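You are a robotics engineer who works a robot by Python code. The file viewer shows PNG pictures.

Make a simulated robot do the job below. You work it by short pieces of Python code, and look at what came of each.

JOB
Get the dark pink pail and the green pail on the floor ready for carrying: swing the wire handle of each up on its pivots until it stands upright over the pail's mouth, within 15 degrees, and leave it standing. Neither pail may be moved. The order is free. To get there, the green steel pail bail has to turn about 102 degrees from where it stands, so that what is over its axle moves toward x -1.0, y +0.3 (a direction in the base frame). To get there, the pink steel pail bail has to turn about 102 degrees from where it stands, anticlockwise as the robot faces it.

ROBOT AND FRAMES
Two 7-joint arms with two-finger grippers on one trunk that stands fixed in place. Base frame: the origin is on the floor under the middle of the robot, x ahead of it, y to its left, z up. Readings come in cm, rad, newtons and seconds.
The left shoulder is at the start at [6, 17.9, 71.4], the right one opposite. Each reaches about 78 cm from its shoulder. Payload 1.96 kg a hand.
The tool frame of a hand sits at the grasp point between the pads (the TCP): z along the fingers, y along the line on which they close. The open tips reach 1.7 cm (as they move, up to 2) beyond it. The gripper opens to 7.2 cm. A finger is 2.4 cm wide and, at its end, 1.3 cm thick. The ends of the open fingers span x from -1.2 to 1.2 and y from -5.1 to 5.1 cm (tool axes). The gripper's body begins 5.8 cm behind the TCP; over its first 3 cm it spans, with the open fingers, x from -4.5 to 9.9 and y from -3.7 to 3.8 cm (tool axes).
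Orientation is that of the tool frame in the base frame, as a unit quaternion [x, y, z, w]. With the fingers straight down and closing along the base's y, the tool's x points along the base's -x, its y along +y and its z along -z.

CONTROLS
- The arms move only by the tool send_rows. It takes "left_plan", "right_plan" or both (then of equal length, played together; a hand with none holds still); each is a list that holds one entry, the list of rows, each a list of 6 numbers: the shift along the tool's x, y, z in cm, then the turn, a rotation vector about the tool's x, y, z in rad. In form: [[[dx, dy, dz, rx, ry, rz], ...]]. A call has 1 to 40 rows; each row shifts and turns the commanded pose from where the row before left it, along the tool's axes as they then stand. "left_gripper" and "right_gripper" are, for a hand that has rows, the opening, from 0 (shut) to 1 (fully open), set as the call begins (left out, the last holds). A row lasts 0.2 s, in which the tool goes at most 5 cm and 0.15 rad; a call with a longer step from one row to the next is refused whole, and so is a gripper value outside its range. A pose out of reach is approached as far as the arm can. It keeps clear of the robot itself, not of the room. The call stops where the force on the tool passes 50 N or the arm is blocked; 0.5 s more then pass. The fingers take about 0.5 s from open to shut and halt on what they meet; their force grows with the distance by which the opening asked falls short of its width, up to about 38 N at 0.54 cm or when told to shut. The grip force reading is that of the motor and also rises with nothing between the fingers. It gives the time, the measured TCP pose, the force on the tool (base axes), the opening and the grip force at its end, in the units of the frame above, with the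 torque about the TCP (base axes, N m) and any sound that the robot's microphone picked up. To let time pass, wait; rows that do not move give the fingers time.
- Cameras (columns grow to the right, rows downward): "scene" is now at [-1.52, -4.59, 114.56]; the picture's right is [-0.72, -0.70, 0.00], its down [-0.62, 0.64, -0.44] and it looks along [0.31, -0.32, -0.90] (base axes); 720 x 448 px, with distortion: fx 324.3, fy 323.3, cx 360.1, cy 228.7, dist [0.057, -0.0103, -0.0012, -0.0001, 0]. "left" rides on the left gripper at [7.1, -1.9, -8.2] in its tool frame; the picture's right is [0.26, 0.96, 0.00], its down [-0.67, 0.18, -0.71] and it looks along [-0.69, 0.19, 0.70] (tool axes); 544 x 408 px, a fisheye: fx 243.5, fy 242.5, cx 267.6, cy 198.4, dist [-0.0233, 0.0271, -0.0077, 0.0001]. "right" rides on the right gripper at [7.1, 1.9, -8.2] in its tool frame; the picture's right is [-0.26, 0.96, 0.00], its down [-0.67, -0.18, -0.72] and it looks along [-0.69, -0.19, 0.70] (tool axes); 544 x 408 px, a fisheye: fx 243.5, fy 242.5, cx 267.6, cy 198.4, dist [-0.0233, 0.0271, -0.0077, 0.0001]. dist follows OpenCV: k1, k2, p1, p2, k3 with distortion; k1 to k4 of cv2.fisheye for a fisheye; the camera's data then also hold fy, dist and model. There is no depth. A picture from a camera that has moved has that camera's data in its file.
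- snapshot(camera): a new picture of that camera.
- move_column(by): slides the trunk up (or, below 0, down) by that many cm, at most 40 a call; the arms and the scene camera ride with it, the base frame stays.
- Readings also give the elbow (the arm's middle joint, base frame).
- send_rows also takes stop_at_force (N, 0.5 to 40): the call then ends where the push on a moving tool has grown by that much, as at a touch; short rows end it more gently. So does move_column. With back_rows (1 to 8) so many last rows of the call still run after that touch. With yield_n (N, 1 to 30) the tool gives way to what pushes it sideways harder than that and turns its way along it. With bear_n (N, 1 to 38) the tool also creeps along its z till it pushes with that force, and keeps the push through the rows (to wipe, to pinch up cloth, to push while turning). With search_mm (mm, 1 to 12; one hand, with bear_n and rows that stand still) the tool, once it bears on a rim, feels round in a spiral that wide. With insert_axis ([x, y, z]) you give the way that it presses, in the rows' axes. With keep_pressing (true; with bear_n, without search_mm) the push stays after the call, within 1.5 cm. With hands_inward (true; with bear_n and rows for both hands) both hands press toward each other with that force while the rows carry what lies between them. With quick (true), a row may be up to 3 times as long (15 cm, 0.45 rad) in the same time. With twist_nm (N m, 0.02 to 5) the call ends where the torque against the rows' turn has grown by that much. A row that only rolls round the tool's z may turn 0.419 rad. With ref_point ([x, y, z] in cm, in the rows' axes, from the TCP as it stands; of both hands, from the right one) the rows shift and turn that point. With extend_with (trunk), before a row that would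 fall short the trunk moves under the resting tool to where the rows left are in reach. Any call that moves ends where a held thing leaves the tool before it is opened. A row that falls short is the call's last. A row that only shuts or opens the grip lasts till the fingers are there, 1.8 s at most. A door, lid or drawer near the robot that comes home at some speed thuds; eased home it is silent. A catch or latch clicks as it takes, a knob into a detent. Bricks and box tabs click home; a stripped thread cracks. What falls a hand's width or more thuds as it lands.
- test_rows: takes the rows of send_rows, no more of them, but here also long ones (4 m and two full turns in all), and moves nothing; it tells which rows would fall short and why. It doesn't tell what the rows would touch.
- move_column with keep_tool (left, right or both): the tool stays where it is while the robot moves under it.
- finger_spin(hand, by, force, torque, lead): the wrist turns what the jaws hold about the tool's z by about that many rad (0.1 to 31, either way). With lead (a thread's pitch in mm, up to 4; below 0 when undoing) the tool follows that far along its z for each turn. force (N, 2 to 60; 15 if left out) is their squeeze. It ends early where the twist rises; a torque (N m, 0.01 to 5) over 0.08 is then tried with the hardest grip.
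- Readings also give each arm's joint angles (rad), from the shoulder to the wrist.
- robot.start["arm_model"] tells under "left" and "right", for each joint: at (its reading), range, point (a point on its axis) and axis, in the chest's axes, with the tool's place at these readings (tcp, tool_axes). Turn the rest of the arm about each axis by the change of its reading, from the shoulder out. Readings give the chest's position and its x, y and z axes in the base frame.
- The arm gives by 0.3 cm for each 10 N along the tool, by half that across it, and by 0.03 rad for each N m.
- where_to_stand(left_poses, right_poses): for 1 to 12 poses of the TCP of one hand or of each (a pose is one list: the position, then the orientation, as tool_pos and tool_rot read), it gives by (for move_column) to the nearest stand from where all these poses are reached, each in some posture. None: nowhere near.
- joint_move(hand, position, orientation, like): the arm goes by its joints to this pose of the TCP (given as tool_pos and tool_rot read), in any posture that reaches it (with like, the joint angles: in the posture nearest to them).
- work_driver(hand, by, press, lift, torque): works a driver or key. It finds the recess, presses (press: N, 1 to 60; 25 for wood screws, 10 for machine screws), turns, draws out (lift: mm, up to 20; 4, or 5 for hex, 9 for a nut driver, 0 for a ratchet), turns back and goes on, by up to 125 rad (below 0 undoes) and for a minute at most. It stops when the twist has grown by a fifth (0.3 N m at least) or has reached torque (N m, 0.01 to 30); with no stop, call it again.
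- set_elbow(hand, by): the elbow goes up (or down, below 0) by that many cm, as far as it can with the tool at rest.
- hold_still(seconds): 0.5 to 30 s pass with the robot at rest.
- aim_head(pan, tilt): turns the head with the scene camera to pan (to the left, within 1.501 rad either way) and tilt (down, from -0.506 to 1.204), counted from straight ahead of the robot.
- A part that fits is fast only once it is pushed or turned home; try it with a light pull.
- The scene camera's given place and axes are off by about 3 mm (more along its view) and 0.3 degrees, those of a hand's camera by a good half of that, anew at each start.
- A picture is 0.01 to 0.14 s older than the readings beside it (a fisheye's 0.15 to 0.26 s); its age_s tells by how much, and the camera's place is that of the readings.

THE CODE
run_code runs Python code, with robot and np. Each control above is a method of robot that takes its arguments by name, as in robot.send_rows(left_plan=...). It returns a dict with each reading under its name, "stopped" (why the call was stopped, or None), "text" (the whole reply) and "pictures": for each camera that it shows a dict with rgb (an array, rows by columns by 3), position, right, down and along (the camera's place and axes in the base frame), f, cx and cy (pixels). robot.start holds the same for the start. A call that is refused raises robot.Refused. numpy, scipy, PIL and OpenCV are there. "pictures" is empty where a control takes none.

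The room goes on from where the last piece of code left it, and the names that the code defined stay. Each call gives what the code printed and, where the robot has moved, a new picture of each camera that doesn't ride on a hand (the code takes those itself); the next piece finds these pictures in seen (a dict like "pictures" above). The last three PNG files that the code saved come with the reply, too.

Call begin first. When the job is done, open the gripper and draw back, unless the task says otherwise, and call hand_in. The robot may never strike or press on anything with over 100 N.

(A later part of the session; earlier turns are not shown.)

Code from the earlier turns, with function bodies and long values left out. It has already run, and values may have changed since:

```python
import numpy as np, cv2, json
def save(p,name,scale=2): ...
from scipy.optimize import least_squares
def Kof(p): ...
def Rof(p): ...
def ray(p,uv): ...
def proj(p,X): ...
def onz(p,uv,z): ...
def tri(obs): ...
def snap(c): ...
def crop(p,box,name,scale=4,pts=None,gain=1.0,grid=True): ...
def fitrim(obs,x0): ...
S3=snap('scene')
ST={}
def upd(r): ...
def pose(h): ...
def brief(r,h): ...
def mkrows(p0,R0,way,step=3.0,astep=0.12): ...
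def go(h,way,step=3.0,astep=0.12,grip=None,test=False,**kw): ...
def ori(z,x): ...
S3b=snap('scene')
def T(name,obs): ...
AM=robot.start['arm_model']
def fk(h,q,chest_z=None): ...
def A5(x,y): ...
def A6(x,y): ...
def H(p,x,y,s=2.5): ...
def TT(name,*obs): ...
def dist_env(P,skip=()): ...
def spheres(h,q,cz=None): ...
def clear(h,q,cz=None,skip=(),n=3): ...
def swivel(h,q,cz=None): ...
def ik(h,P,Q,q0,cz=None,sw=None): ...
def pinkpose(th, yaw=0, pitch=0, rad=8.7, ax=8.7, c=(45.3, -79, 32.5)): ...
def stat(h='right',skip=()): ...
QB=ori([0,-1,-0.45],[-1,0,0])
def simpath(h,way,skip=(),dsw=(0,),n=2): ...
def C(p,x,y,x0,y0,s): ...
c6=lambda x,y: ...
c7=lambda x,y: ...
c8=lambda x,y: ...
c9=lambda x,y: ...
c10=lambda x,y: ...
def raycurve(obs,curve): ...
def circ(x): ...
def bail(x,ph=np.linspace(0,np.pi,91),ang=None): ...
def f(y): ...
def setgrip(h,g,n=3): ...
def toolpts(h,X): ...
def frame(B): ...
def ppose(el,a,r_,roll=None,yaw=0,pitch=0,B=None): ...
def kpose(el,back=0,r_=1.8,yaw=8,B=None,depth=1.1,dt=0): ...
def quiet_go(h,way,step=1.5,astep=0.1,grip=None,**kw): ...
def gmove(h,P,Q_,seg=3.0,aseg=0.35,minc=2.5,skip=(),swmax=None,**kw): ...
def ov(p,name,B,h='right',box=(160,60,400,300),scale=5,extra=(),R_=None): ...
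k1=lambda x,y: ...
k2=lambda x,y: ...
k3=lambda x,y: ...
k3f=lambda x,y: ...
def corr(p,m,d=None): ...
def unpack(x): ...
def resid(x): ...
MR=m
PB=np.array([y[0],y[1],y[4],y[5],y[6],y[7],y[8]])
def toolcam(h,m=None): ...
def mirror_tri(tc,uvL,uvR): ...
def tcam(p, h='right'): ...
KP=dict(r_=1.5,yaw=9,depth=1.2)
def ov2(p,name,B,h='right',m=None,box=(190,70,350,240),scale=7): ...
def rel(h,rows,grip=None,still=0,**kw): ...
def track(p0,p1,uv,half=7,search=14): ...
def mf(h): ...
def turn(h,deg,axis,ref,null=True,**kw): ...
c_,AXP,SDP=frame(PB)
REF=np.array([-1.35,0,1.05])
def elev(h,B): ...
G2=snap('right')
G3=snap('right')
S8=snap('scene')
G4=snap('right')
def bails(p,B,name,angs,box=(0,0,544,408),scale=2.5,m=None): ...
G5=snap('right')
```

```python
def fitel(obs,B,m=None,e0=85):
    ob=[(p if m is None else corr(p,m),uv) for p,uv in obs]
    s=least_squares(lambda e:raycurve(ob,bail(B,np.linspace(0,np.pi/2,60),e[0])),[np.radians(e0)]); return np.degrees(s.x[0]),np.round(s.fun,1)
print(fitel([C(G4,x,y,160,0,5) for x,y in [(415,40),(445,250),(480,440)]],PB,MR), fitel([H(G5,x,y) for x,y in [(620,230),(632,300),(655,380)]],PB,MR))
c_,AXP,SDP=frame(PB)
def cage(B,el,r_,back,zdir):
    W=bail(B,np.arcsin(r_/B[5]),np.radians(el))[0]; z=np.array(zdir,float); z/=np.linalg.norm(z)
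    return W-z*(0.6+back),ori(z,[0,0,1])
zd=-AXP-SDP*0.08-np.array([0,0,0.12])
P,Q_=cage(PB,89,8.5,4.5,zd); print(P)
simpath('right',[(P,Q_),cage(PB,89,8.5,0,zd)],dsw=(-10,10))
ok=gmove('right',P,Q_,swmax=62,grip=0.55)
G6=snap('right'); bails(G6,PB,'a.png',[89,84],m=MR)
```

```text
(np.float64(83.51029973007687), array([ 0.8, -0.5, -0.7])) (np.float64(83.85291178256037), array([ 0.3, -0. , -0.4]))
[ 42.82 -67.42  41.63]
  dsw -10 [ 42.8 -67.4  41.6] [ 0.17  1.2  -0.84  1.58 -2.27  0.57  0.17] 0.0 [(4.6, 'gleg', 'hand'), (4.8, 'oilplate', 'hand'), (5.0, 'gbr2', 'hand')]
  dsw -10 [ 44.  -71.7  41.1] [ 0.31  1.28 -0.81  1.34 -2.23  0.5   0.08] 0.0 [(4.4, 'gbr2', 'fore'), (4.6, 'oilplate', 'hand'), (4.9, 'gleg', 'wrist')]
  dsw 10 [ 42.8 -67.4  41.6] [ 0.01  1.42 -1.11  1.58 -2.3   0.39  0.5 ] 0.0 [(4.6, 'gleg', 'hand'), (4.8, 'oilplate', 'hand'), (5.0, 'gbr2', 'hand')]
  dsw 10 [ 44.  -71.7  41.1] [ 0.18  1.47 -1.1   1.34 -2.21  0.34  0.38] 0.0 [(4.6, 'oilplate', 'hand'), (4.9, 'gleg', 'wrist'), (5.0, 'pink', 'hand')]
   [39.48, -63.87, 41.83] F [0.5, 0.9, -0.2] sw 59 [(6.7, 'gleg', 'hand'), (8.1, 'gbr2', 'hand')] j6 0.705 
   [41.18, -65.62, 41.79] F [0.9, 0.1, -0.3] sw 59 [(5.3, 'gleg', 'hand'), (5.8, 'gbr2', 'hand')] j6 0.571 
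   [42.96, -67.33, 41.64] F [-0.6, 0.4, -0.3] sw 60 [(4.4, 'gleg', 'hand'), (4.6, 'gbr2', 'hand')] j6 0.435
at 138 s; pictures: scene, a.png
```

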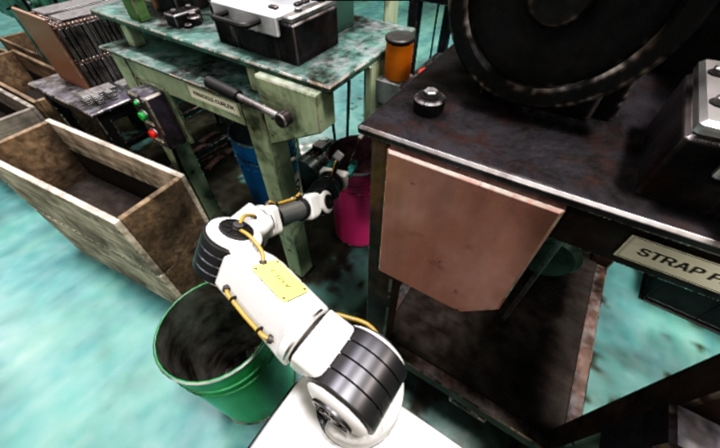

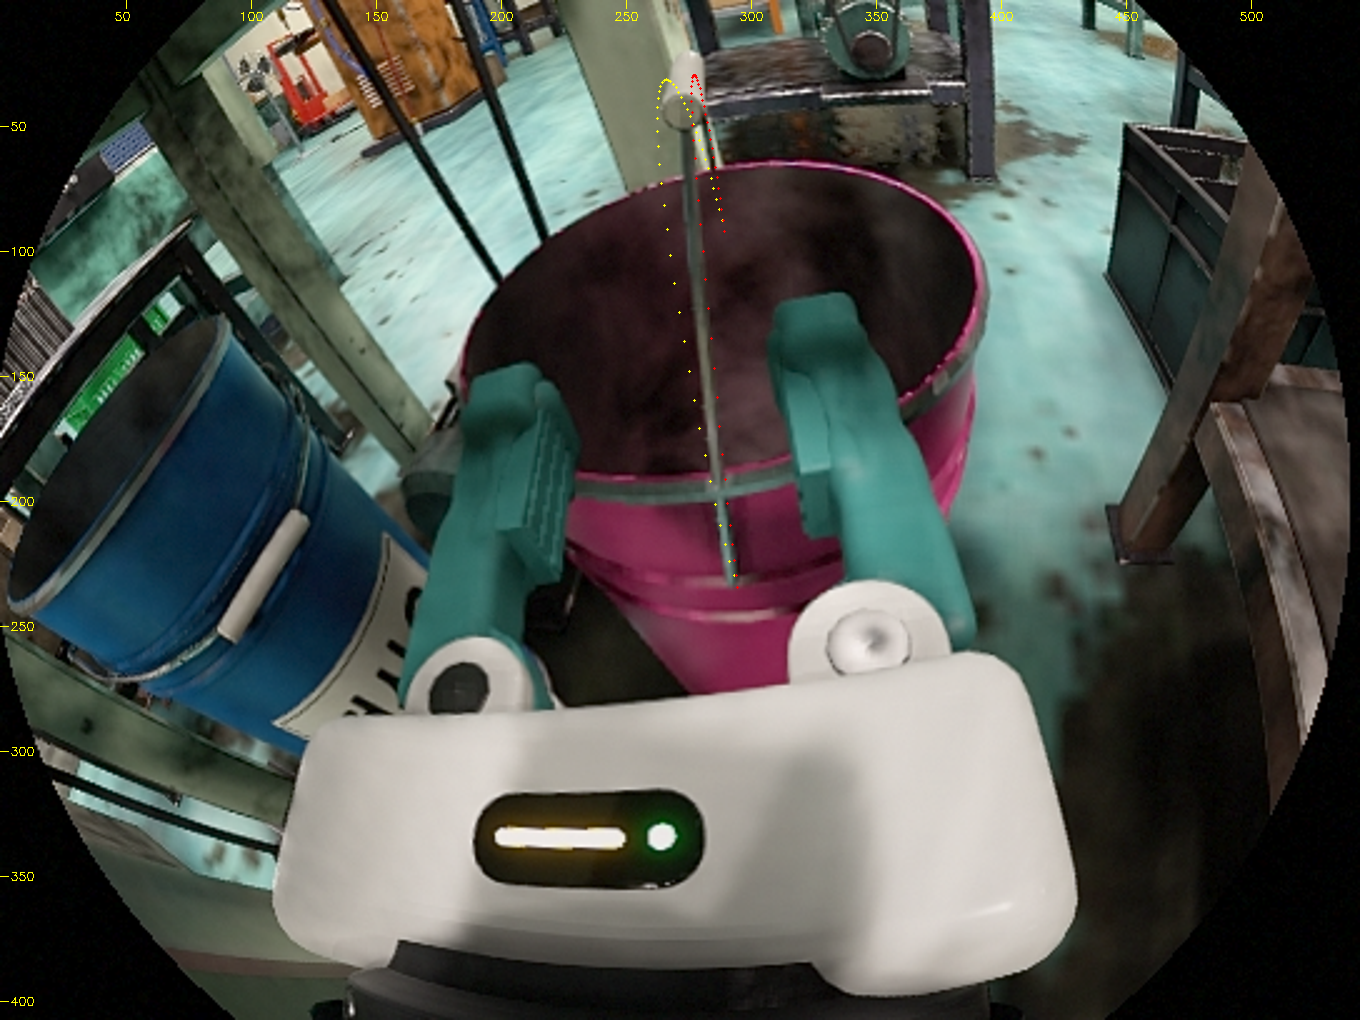

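```python
P,Q_=cage(PB,89.5,8.5,0,zd); ok=gmove('right',P,Q_,seg=2.5,swmax=66)
r=rel('right',[],grip=0.25,still=4); print(r['right_gripper_width'],mf('right'))
r=rel('right',[],grip=0.15,still=4); print(r['right_gripper_width'],mf('right'))
r=rel('right',[],grip=0.09,still=4); print(r['right_gripper_width'],r['right_grasp_force'],mf('right'))
G7=snap('right'); bails(G7,PB,'a.png',[90,84],m=MR)
r=rel('right',[],grip=0.55,still=5)
r=rel('right',[[0,0,-1.5,0,0,0]]*3); stat()
G8=snap('right'); bails(G8,PB,'b.png',[90,84],m=MR,box=(180,0,400,250),scale=4.5)
```

```text
[43.64, -69.57, 41.38] F [-0.2, -0.2, 0.0] sw 61 [(4.2, 'oilplate', 'hand'), (4.9, 'gleg', 'wrist')] j6 0.403 
   [43.87, -71.86, 41.12] F [-0.4, -0.1, 0.3] sw 62 [(4.2, 'oilplate', 'hand'), (5.1, 'gleg', 'wrist')] j6 0.358 
1.81 [-0.24  0.03  0.09]
1.08 [-0.12 -0.07  0.09]
0.61 0.0 [-0.2   0.    0.15]
   swivel 58 clear [(4.6, 'oilplate', 'hand'), (4.8, 'gleg', 'hand'), (5.0, 'gbr2', 'hand'), (7.8, 'oiler', 'hand')]
at 147 s; pictures: scene, a.png, b.png
```

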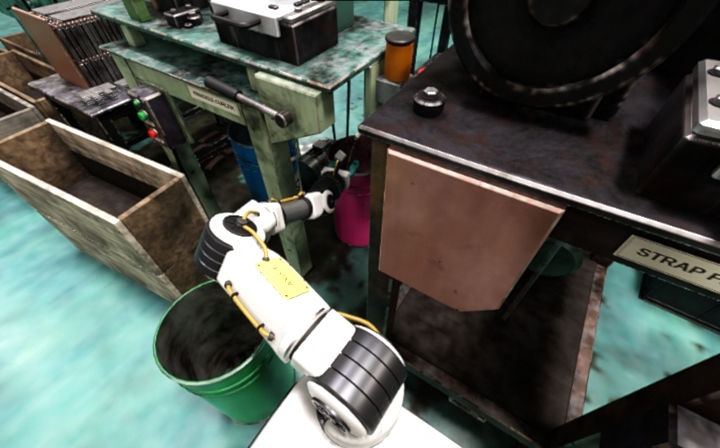

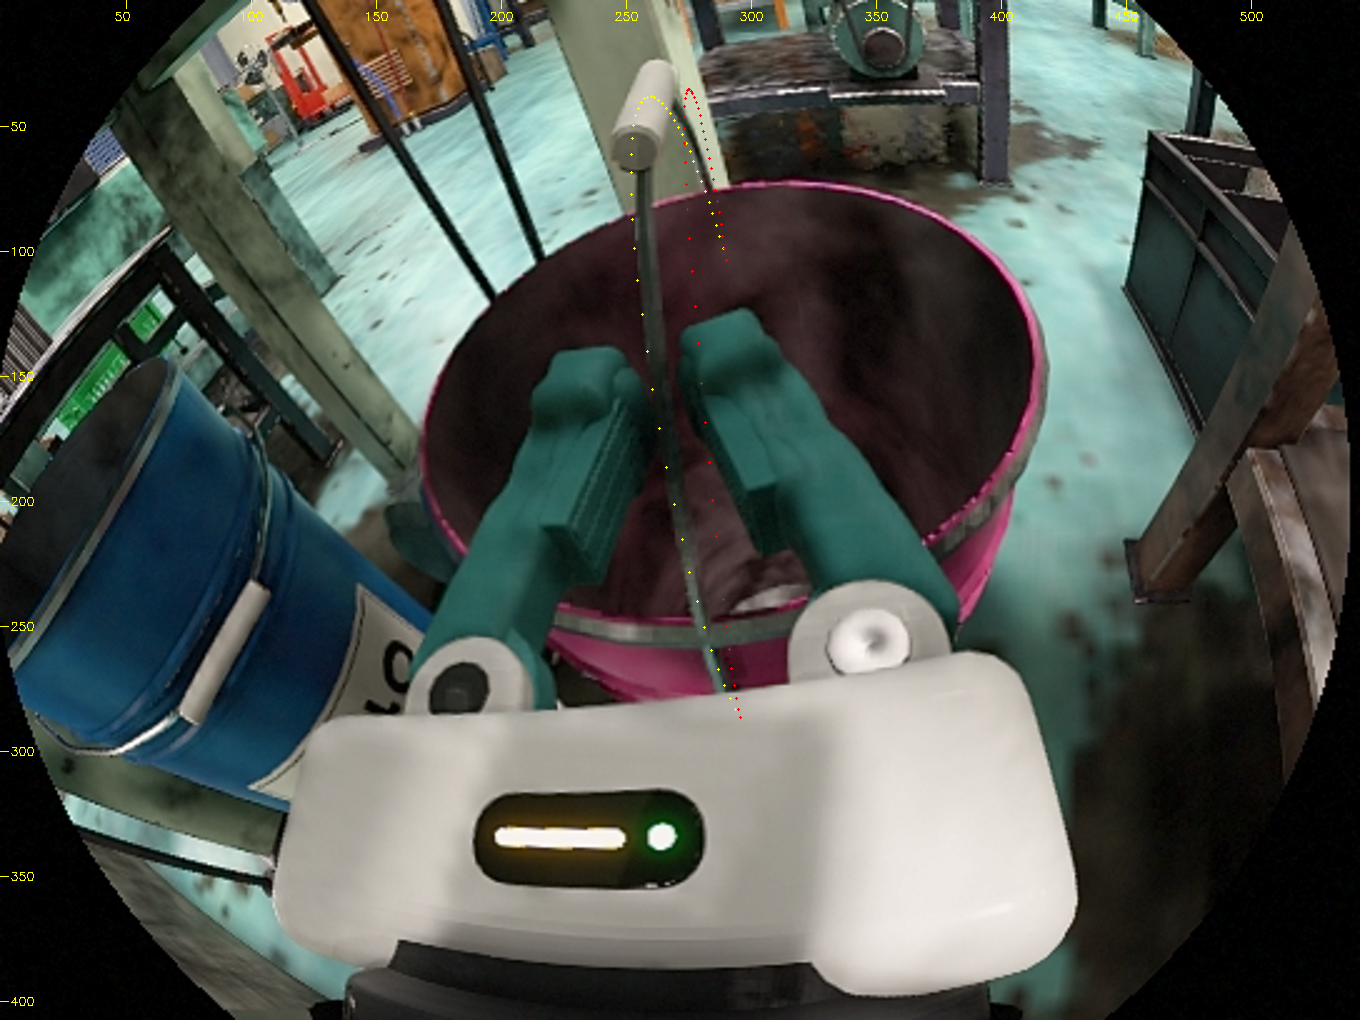

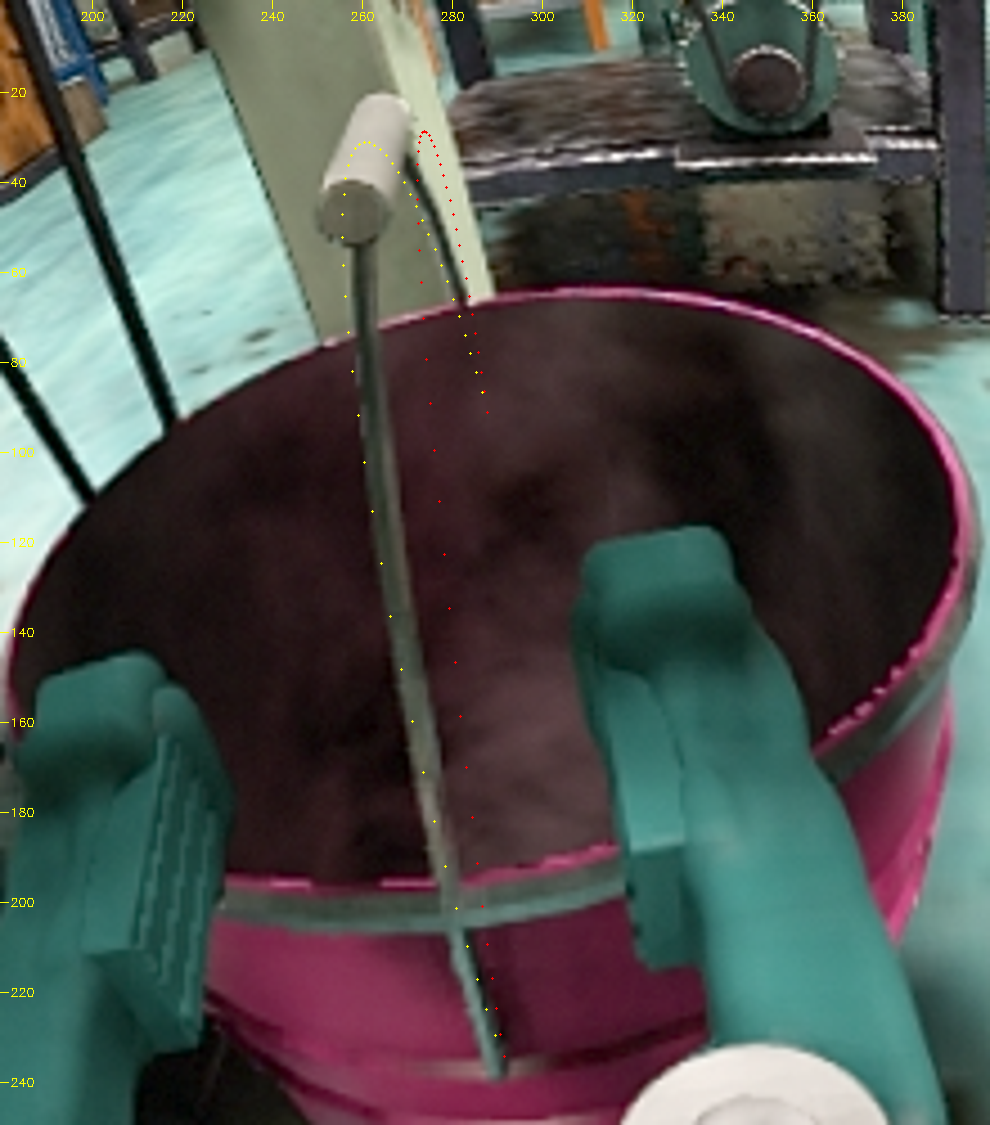

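```python
print(fitel([C(G8,x,y,180,0,4.5) for x,y in [(365,270),(378,450),(410,650),(445,860)]],PB,MR))
ok=gmove('right',(37,-60,42),ori([0.1,-1,-0.2],[-0.4,0,1]),swmax=62)
G9=snap('right'); bails(G9,PB,'a.png',[90],m=MR)
if ok: ok=gmove('right',(35,-54,45),QB,swmax=62)
if ok: ok=gmove('right',(35,-48,48),QB,swmax=62)
if ok:
    r=upd(robot.move_column(by=6,keep_tool='right')); brief(r,'right'); stat()
G10=snap('right'); crop(G10,(100,0,450,250),'b.png',3.5,gain=1.3)
robot.aim_head(pan=-0.1,tilt=1.0)
```

```text
(np.float64(88.63019252469638), array([ 0.9, -0.3, -0. , -1.4]))
   [41.3, -65.56, 41.71] F [-0.3, -0.8, -0.4] sw 58 [(4.8, 'gleg', 'hand'), (5.1, 'gbr2', 'hand')] j6 0.452 
   [39.98, -63.79, 41.87] F [0.2, 0.0, 0.0] sw 56 [(5.5, 'gleg', 'hand'), (6.0, 'gbr2', 'hand')] j6 0.452 
   [38.19, -61.8, 41.62] F [0.1, -0.4, -0.7] sw 54 [(6.9, 'gleg', 'hand'), (7.9, 'gbr2', 'hand')] j6 0.48 
   [37.07, -60.0, 42.24] F [0.3, -0.1, -0.6] sw 51 [(7.9, 'gleg', 'hand'), (8.2, 'gbr2', 'wrist')] j6 0.473 
   [36.56, -58.79, 42.82] F [0.7, 0.1, -0.1] sw 47 [(7.3, 'gbr2', 'wrist'), (8.2, 'gleg', 'hand')] j6 0.454 
   [36.03, -56.85, 43.74] F [0.4, 0.3, -0.8] sw 41 [(6.4, 'gbr2', 'hand'), (8.9, 'gleg', 'hand')] j6 0.457 
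   [35.45, -55.47, 44.24] F [0.6, 0.1, 0.5] sw 37 [(6.0, 'gbr2', 'hand'), (8.7, 'gbr1', 'wrist')] j6 0.459 
   [35.06, -54.0, 45.02] F [-0.3, -0.2, -0.5] sw 32 [(5.8, 'gbr2', 'wrist'), (7.6, 'gbr1', 'hand')] j6 0.452 
   [35.07, -52.04, 46.05] F [0.1, 0.4, 0.9] sw 29 [(5.9, 'gbr2', 'hand'), (7.0, 'gbr1', 'hand')] j6 0.508 
   [35.09, -49.95, 47.1] F [-1.0, -0.6, 0.0] sw 26 [(6.3, 'gbr2', 'hand'), (6.9, 'gbr1', 'hand')] j6 0.576 
   [34.94, -48.02, 47.83] F [0.5, 1.0, 0.5] sw 23 [(7.3, 'gbr2', 'hand'), (7.4, 'gbr1', 'hand')] j6 0.644 
t 160.2 stop None | right [35.07, -48.11, 47.91] [-0.001, 0.839, -0.544, -0.001] F [-0.8, -0.2, -0.4] T [0.02, -0.02, -0.02] w 3.99 gf 0.0 
   q [-0.422, 0.738, -0.902, 2.229, -1.489, 0.545, 1.148] elb [25.12, -12.39, 79.11] chest 60.4
   swivel 32 clear [(7.2, 'gbr2', 'hand'), (7.3, 'gbr1', 'hand'), (8.4, 'glever', 'hand'), (8.5, 'fleg', 'hand')]
at 162 s; pictures: scene, a.png, b.png
```

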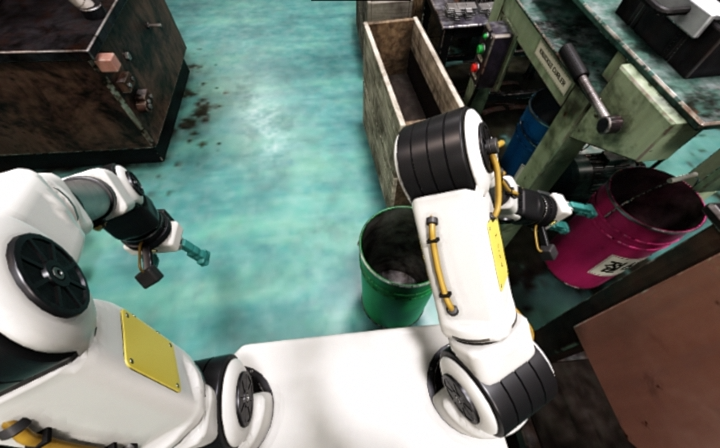

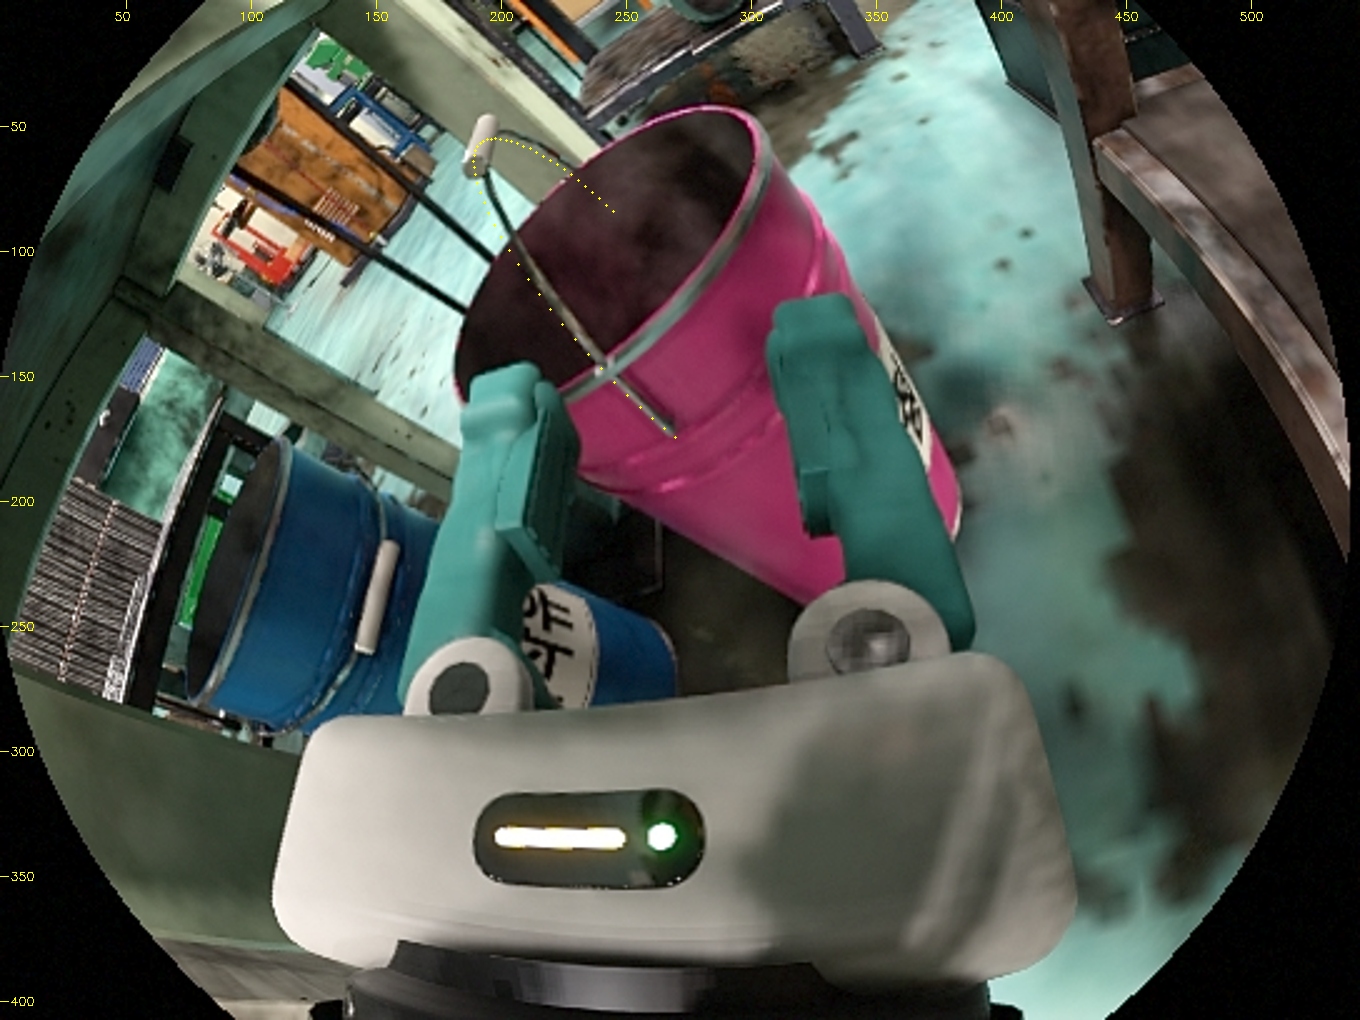

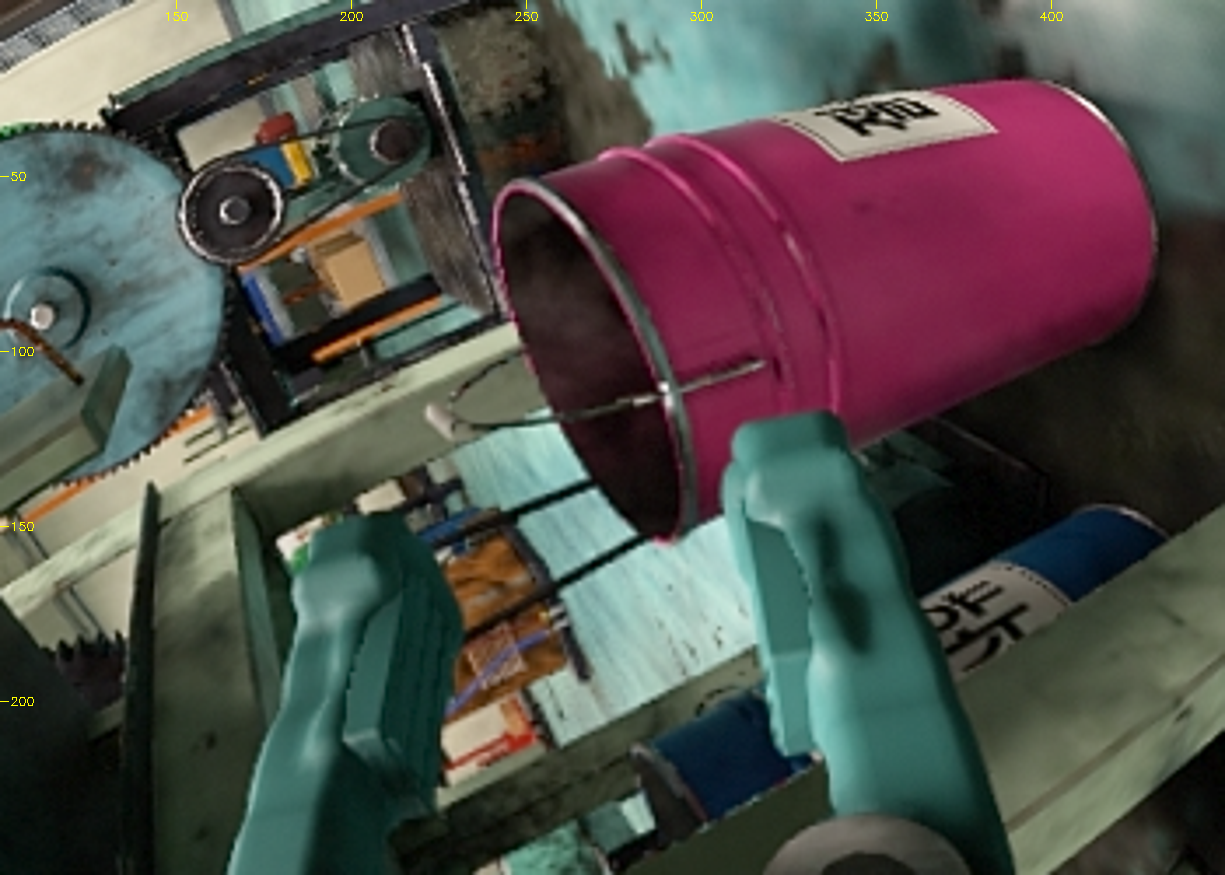

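```python
GB=np.array([38.7,-15.4,32.5,np.arctan2(0.96,0.29),11.9,12.5,np.radians(194)])
print(ST['left_joint angles'],ST['left_tool_pos'])
rng=np.random.default_rng(0); lim=np.array(AM['left']['range'])
for cz in (60,52):
  for sw in (0,25,50):
    sols=[]
    for k in range(10):
        P,Q_=kpose(194,0,B=GB,**KP); q,e=ik('left',P,Q_,np.r_[0,1.2,0,1.2,rng.uniform(-2.5,2.5),rng.uniform(-1.9,0.9),rng.uniform(-3,3)],cz,sw)
        if e<0.1 and abs(swivel('left',q,cz)-sw)<5 and not any(np.abs(q-s_).max()<0.2 for s_ in sols): sols.append(q)
    for q in sols:
        print(cz,sw,'start',q,clear('left',q,cz,n=2))
        for el in (160,125,90):
            P,Q_=kpose(el,0,B=GB,**KP); q,e=ik('left',P,Q_,q,cz,sw)
        print('      end',q,round(e,2),clear('left',q,cz,n=2))
```

```text
[0.08, -0.026, -0.351, 2.307, -0.012, 0.86, -0.431] [32.09, 29.95, 50.79]
60 0 start [-0.09  1.58 -0.    1.01 -1.86 -1.79 -0.8 ] [(6.1, 'green', 'hand'), (22.4, 'wood', 'hand')]
      end [-0.07  1.27 -0.    1.48 -1.84 -1.51 -2.76] 0.0 [(6.2, 'green', 'hand'), (23.1, 'base', 'hand')]
60 25 start [ 0.13  1.63  0.37  1.01 -2.24 -1.61 -0.71] [(6.1, 'green', 'hand'), (22.4, 'wood', 'hand')]
      end [ 0.25  1.33  0.39  1.48 -2.2  -1.26 -2.64] 0.0 [(6.2, 'green', 'hand'), (23.1, 'base', 'hand')]
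60 50 start [ 0.32  1.74  0.72  1.01 -2.63 -1.49 -0.56] [(6.1, 'green', 'hand'), (22.4, 'wood', 'hand')]
      end [ 0.51  1.5   0.74  1.48 -2.63 -1.08 -2.42] 0.0 [(6.2, 'green', 'hand'), (23.1, 'base', 'hand')]
52 0 start [-0.09  1.29 -0.    1.3  -1.86 -1.79 -0.8 ] [(6.1, 'green', 'hand'), (22.4, 'wood', 'hand')]
      end [-0.07  1.01 -0.    1.66 -1.84 -1.53 -2.68] 0.0 [(6.2, 'green', 'hand'), (23.1, 'base', 'hand')]
52 25 start [ 0.19  1.35  0.41  1.3  -2.21 -1.57 -0.69] [(6.1, 'green', 'hand'), (22.4, 'wood', 'hand')]
      end [ 0.31  1.09  0.46  1.66 -2.18 -1.26 -2.56] 0.0 [(6.2, 'green', 'hand'), (23.1, 'base', 'hand')]
52 50 start [ 0.43  1.5   0.78  1.3  -2.58 -1.4  -0.51] [(6.1, 'green', 'hand'), (22.4, 'wood', 'hand')]
      end [ 0.6   1.3   0.85  1.66 -2.6  -1.05 -2.32] 0.0 [(6.2, 'green', 'hand'), (23.1, 'base', 'hand')]
at 162 s; pictures: none, as the robot has not moved
```

```python
T('cream box',[(S3,(222,648)),(S3b,(308,702))]); T('blue corner',[(S3,(190,730)),(S3b,(283,770))]); T('pedal',[(S3,(305,616))  ,(S3b,(325,652))])
T('left table corner',[(S3,(82,372)),(S3b,(216,494))]); T('chute top',[(S3,(212,420)),(S3b,(322,508))]); T('brown machine corner',[(S3,(408,212)),(S3b,(460,318))])
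c_,AXG,SDG=frame(GB)
PV1=np.array([52,12,42]); QV1=ori([-0.25,-1,-0.3],[1,0,0.3])
q0=np.array(ST['left_joint angles']); q1,e=ik('left',PV1,QV1,np.array([0.2,1.3,0.4,1.3,-2.2,-1.4,-0.9]),None,25); print(q1,e)
for s_ in np.linspace(0,1,9):
    q=q0+(q1-q0)*s_; t,R,Pp,_=fk('left',q); print(t,'wrist',Pp[5],'elbow',Pp[3],clear('left',q,n=1))
```

```text
cream box [32.83 76.7  22.39] [array([ 0.3, -0.3]), array([-0.2,  0.2])]
blue corner [23.03 78.99 16.34] [array([ 0.4, -0.5]), array([-0.3,  0.4])]
pedal [ 82.46 151.84 -93.03] [array([-3.9,  1.9]), array([ 3.5, -1.8])]
left table corner [50.62 80.23 60.42] [array([ 0.2, -0.1]), array([-0.1,  0.1])]
chute top [54.91 73.24 49.5 ] [array([ 5. , -3.6]), array([-3.8,  3.2])]
brown machine corner [105.36  67.45  49.57] [array([ 1.9, -0.6]), array([-1.6,  0.6])]
[ 0.48  1.28  0.44  1.1  -2.48 -1.54 -0.94] 2.682121419480967e-06
[32.11 29.87 50.88] wrist [32.11 29.88 69.68] elbow [ 8.43 19.2  87.5 ] [(35.4, 'green', 'hand')]
[40.6  35.3  51.23] wrist [36.63 29.7  68.73] elbow [12.84 19.58 86.71] [(36.3, 'green', 'upper')]
[50.2  36.11 51.97] wrist [40.98 29.3  66.88] elbow [16.98 20.34 85.2 ] [(36.3, 'green', 'upper')]
[58.6  32.35 51.85] wrist [44.97 28.79 64.3 ] elbow [20.73 21.44 83.03] [(36.3, 'green', 'upper')]
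[63.76 25.68 50.62] wrist [48.45 28.3  61.21] elbow [23.97 22.79 80.26] [(34.2, 'green', 'hand')]
[64.8  18.54 48.7 ] wrist [51.35 27.98 57.83] elbow [26.61 24.3  76.98] [(30.4, 'green', 'hand')]
[62.26 13.19 46.55] wrist [53.65 27.97 54.34] elbow [28.59 25.87 73.3 ] [(27.0, 'green', 'hand')]
[57.5  10.93 44.31] wrist [55.34 28.44 50.81] elbow [29.88 27.4  69.32] [(25.0, 'green', 'hand')]
[52. 12. 42.] wrist [56.38 29.51 47.25] elbow [30.46 28.78 65.14] [(24.1, 'green', 'hand')]
at 162 s; pictures: none, as the robot has not moved
```

```python
r=upd(robot.joint_move(hand='left',position=[float(v) for v in PV1],orientation=[float(v) for v in QV1.as_quat()],like=[float(v) for v in q1])); brief(r,'left'); stat('left'); stat('right')
r=rel('left',[],grip=0.3,still=4)
W1=snap('left'); crop(W1,(0,0,544,408),'a.png',2.5,gain=1.3)
```

```text
t 165.4 stop None | left [51.95, 11.9, 42.03] [0.779, -0.185, -0.006, 0.599] F [0.6, 0.4, -0.1] T [0.0, 0.02, -0.04] w 7.18 gf 0.0 
   q [0.459, 1.262, 0.407, 1.115, -2.447, -1.543, -0.962] elb [30.64, 28.74, 65.57] chest 60.4
   swivel 23 clear [(24.0, 'green', 'hand'), (34.5, 'wood', 'hand'), (36.1, 'base', 'hand'), (45.0, 'fplate', 'upper')]
   swivel 32 clear [(7.2, 'gbr2', 'hand'), (7.3, 'gbr1', 'hand'), (8.4, 'glever', 'hand'), (8.5, 'fleg', 'hand')]
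at 167 s; pictures: scene, a.png
```

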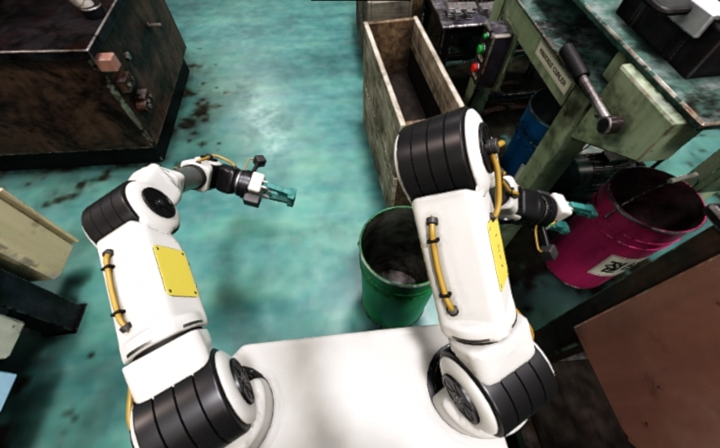

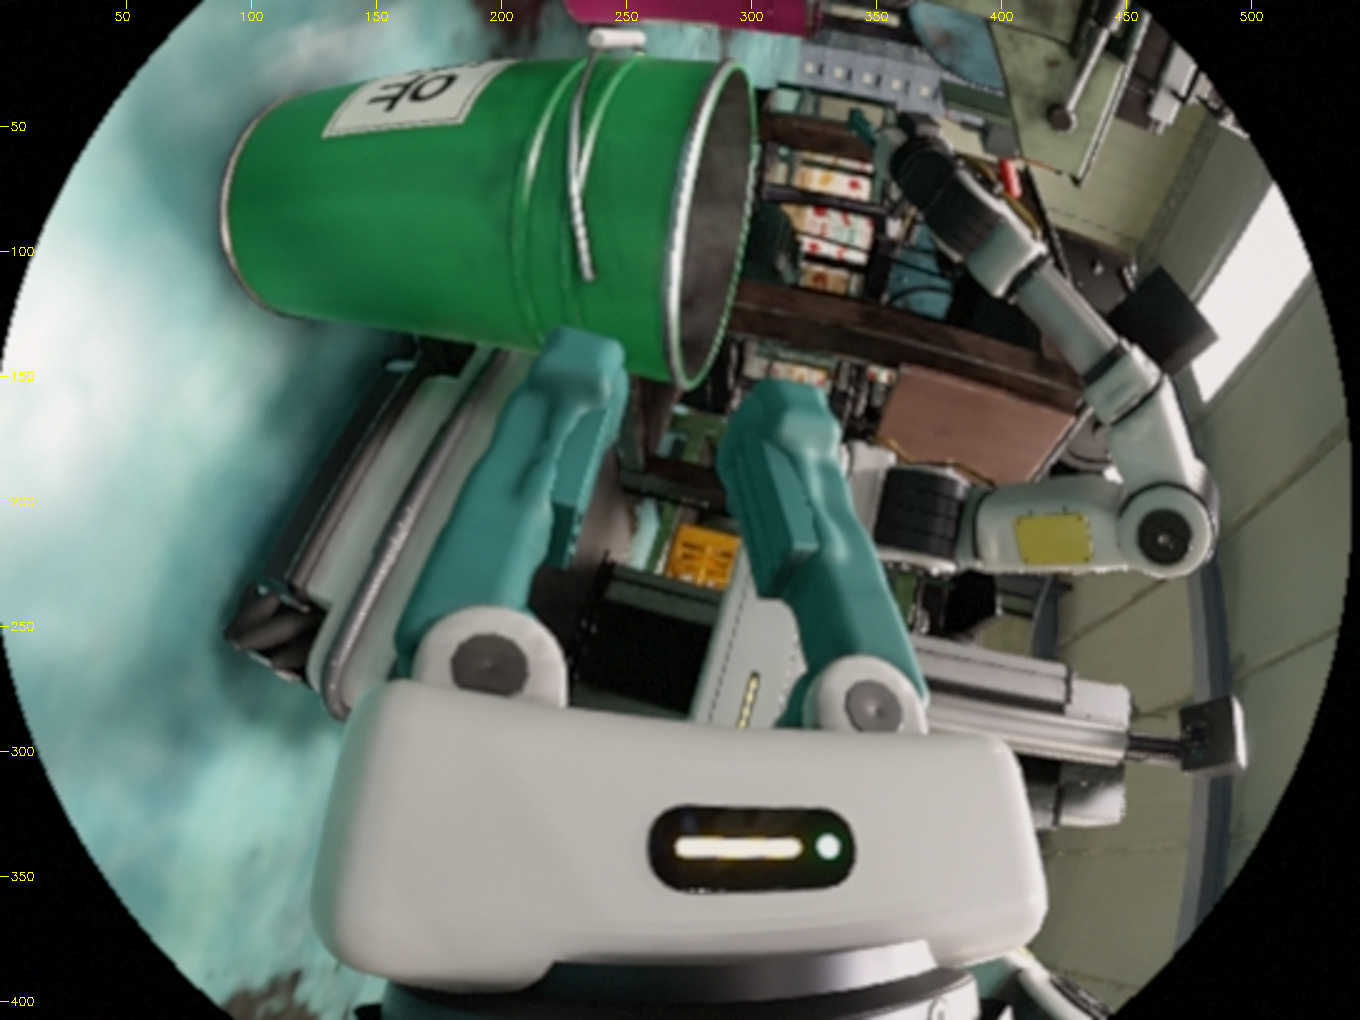

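```python
ok=gmove('left',(44,3,42),ori([-0.29,-0.96,-0.2],[0.2,0,1]),seg=6,aseg=0.6)
W2=snap('left'); crop(W2,(100,0,450,280),'a.png',3.8,gain=1.3)
P,Q_=kpose(92,5,B=GB,**KP); ok=ok and gmove('left',P,Q_,seg=5,aseg=0.6)
W3=snap('left'); crop(W3,(100,0,450,280),'b.png',3.8,gain=1.3)
P,Q_=kpose(142,5,B=GB,**KP); ok=ok and gmove('left',P,Q_,seg=5,aseg=0.6)
W4=snap('left'); crop(W4,(100,0,450,280),'c.png',3.8,gain=1.3)
brief(ST,'left'); stat('right')
```

```text
[48.02, 7.63, 41.97] F [0.8, 0.2, -0.1] sw 31 [(18.9, 'green', 'hand'), (31.5, 'wood', 'hand')] j6 -1.37 
   [44.0, 2.93, 42.14] F [-0.3, 0.5, -0.7] sw 37 [(13.6, 'green', 'hand'), (30.5, 'base', 'hand')] j6 -1.237 
   [44.01, 2.2, 38.45] F [0.3, -0.1, -0.3] sw 36 [(11.9, 'green', 'hand'), (27.6, 'base', 'hand')] j6 -1.246 
   [43.85, 1.97, 34.93] F [-0.4, -0.7, 1.3] sw 38 [(11.3, 'green', 'hand'), (24.8, 'base', 'hand')] j6 -1.26 
   [44.87, 1.45, 34.41] F [-0.2, 0.5, -0.4] sw 31 [(11.1, 'green', 'hand'), (25.8, 'base', 'hand')] j6 -1.393 
   [45.77, 1.03, 34.03] F [0.6, 0.7, -0.1] sw 27 [(11.0, 'green', 'hand'), (25.3, 'wood', 'hand')] j6 -1.529 
t 175.3 stop None | left [45.77, 1.03, 34.03] [0.637, -0.379, 0.079, 0.667] F [0.6, 0.7, -0.1] T [-0.03, 0.01, 0.02] w 2.14 gf 0.0 
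   q [0.264, 1.503, 0.41, 1.11, -2.386, -1.529, -1.566] elb [32.44, 23.65, 59.15] chest 60.57
   swivel 32 clear [(7.3, 'gbr1', 'hand'), (7.4, 'gbr2', 'hand'), (8.4, 'glever', 'hand'), (8.5, 'fleg', 'hand')]
at 175 s; pictures: scene, a.png, b.png, c.png
```

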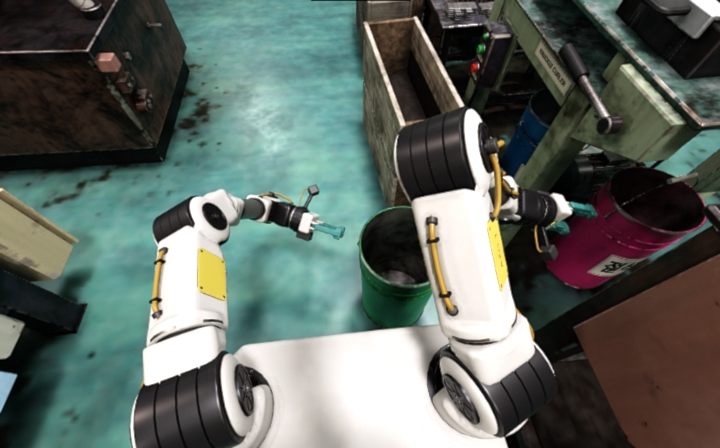

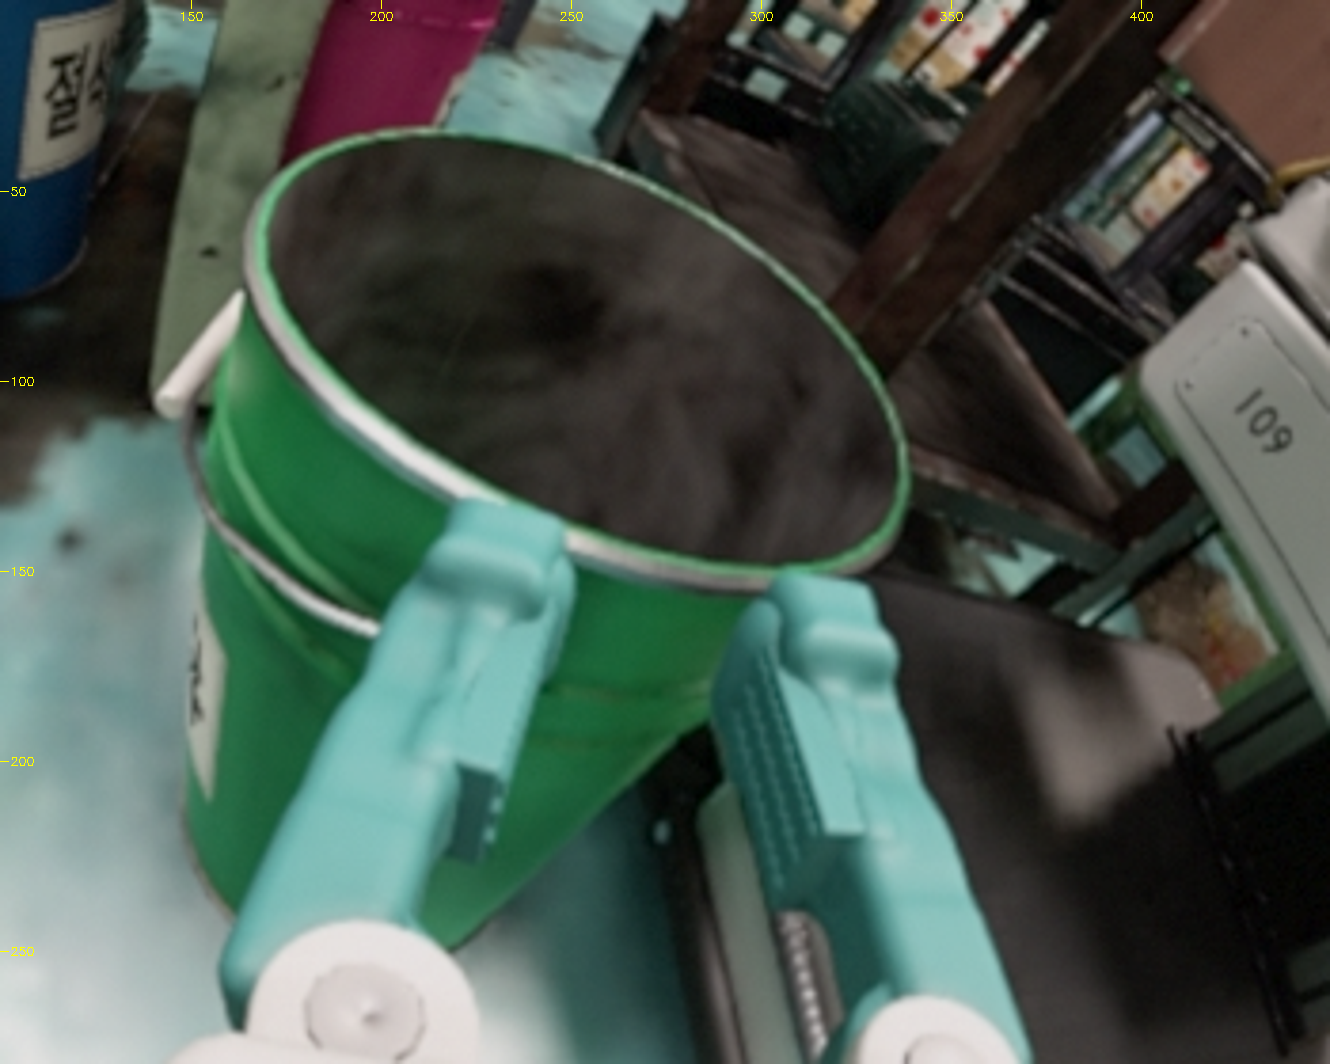

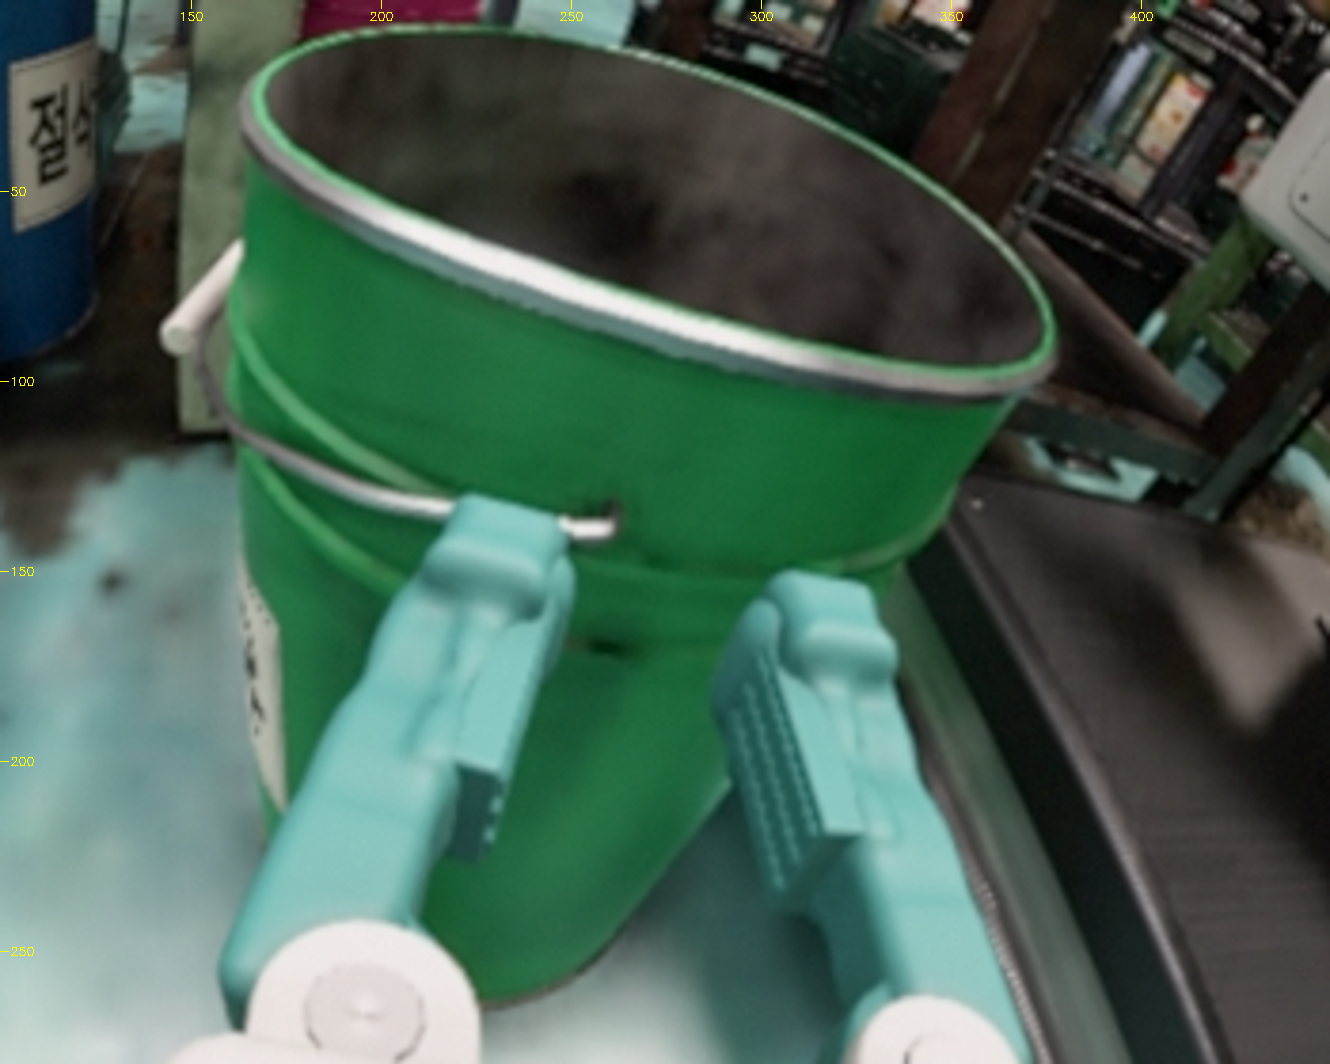

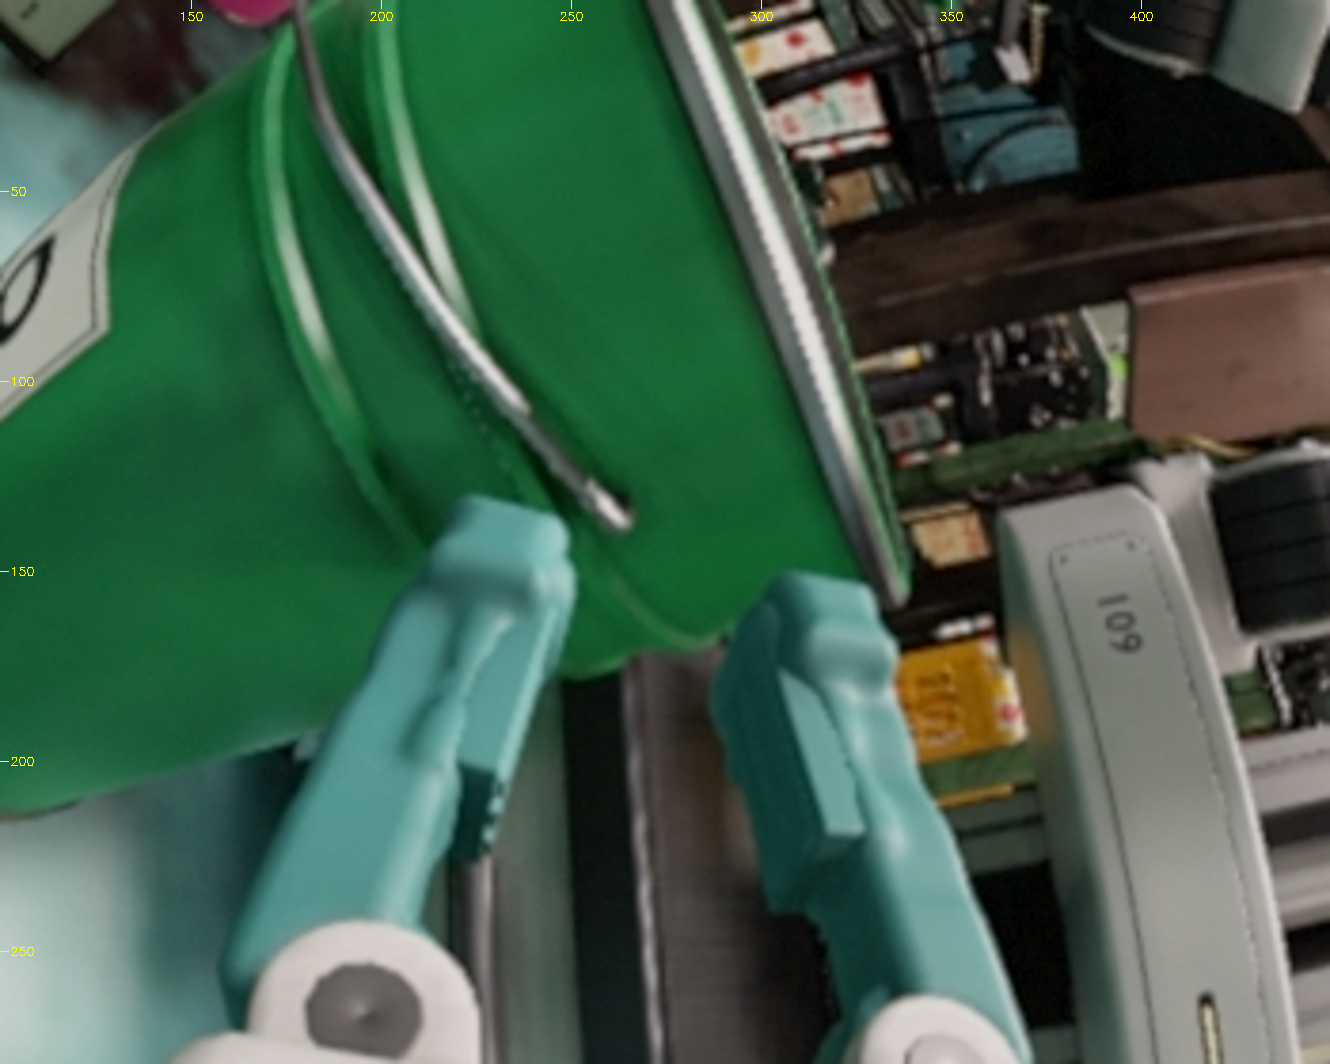

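```python
P,Q_=kpose(193,4,B=GB,**KP); ok=gmove('left',P,Q_,seg=5,aseg=0.5)
W5=snap('left'); crop(W5,(100,0,450,280),'a.png',3.8,gain=1.3)
r=rel('left',[],grip=0.0,still=6); F2=snap('left'); crop(F2,(200,110,340,250),'b.png',8,gain=1.5)
r=rel('left',[],grip=0.2,still=5)
brief(ST,'left')
```

```text
[45.81, 0.78, 33.07] F [-0.2, 0.1, 0.2] sw 25 [(10.7, 'green', 'hand'), (24.2, 'wood', 'hand')] j6 -1.628 
   [45.83, 0.07, 32.04] F [1.6, -0.3, 0.2] sw 22 [(10.1, 'green', 'hand'), (24.2, 'wood', 'hand')] j6 -1.716 
t 181.8 stop None | left [45.82, 0.03, 32.07] [0.69, -0.078, -0.237, 0.679] F [-0.4, 0.0, -0.1] T [-0.01, -0.02, 0.01] w 1.38 gf 0.0 
   q [0.155, 1.682, 0.333, 0.86, -2.251, -1.716, -0.686] elb [32.24, 20.8, 54.04] chest 60.42
at 182 s; pictures: scene, a.png, b.png
```

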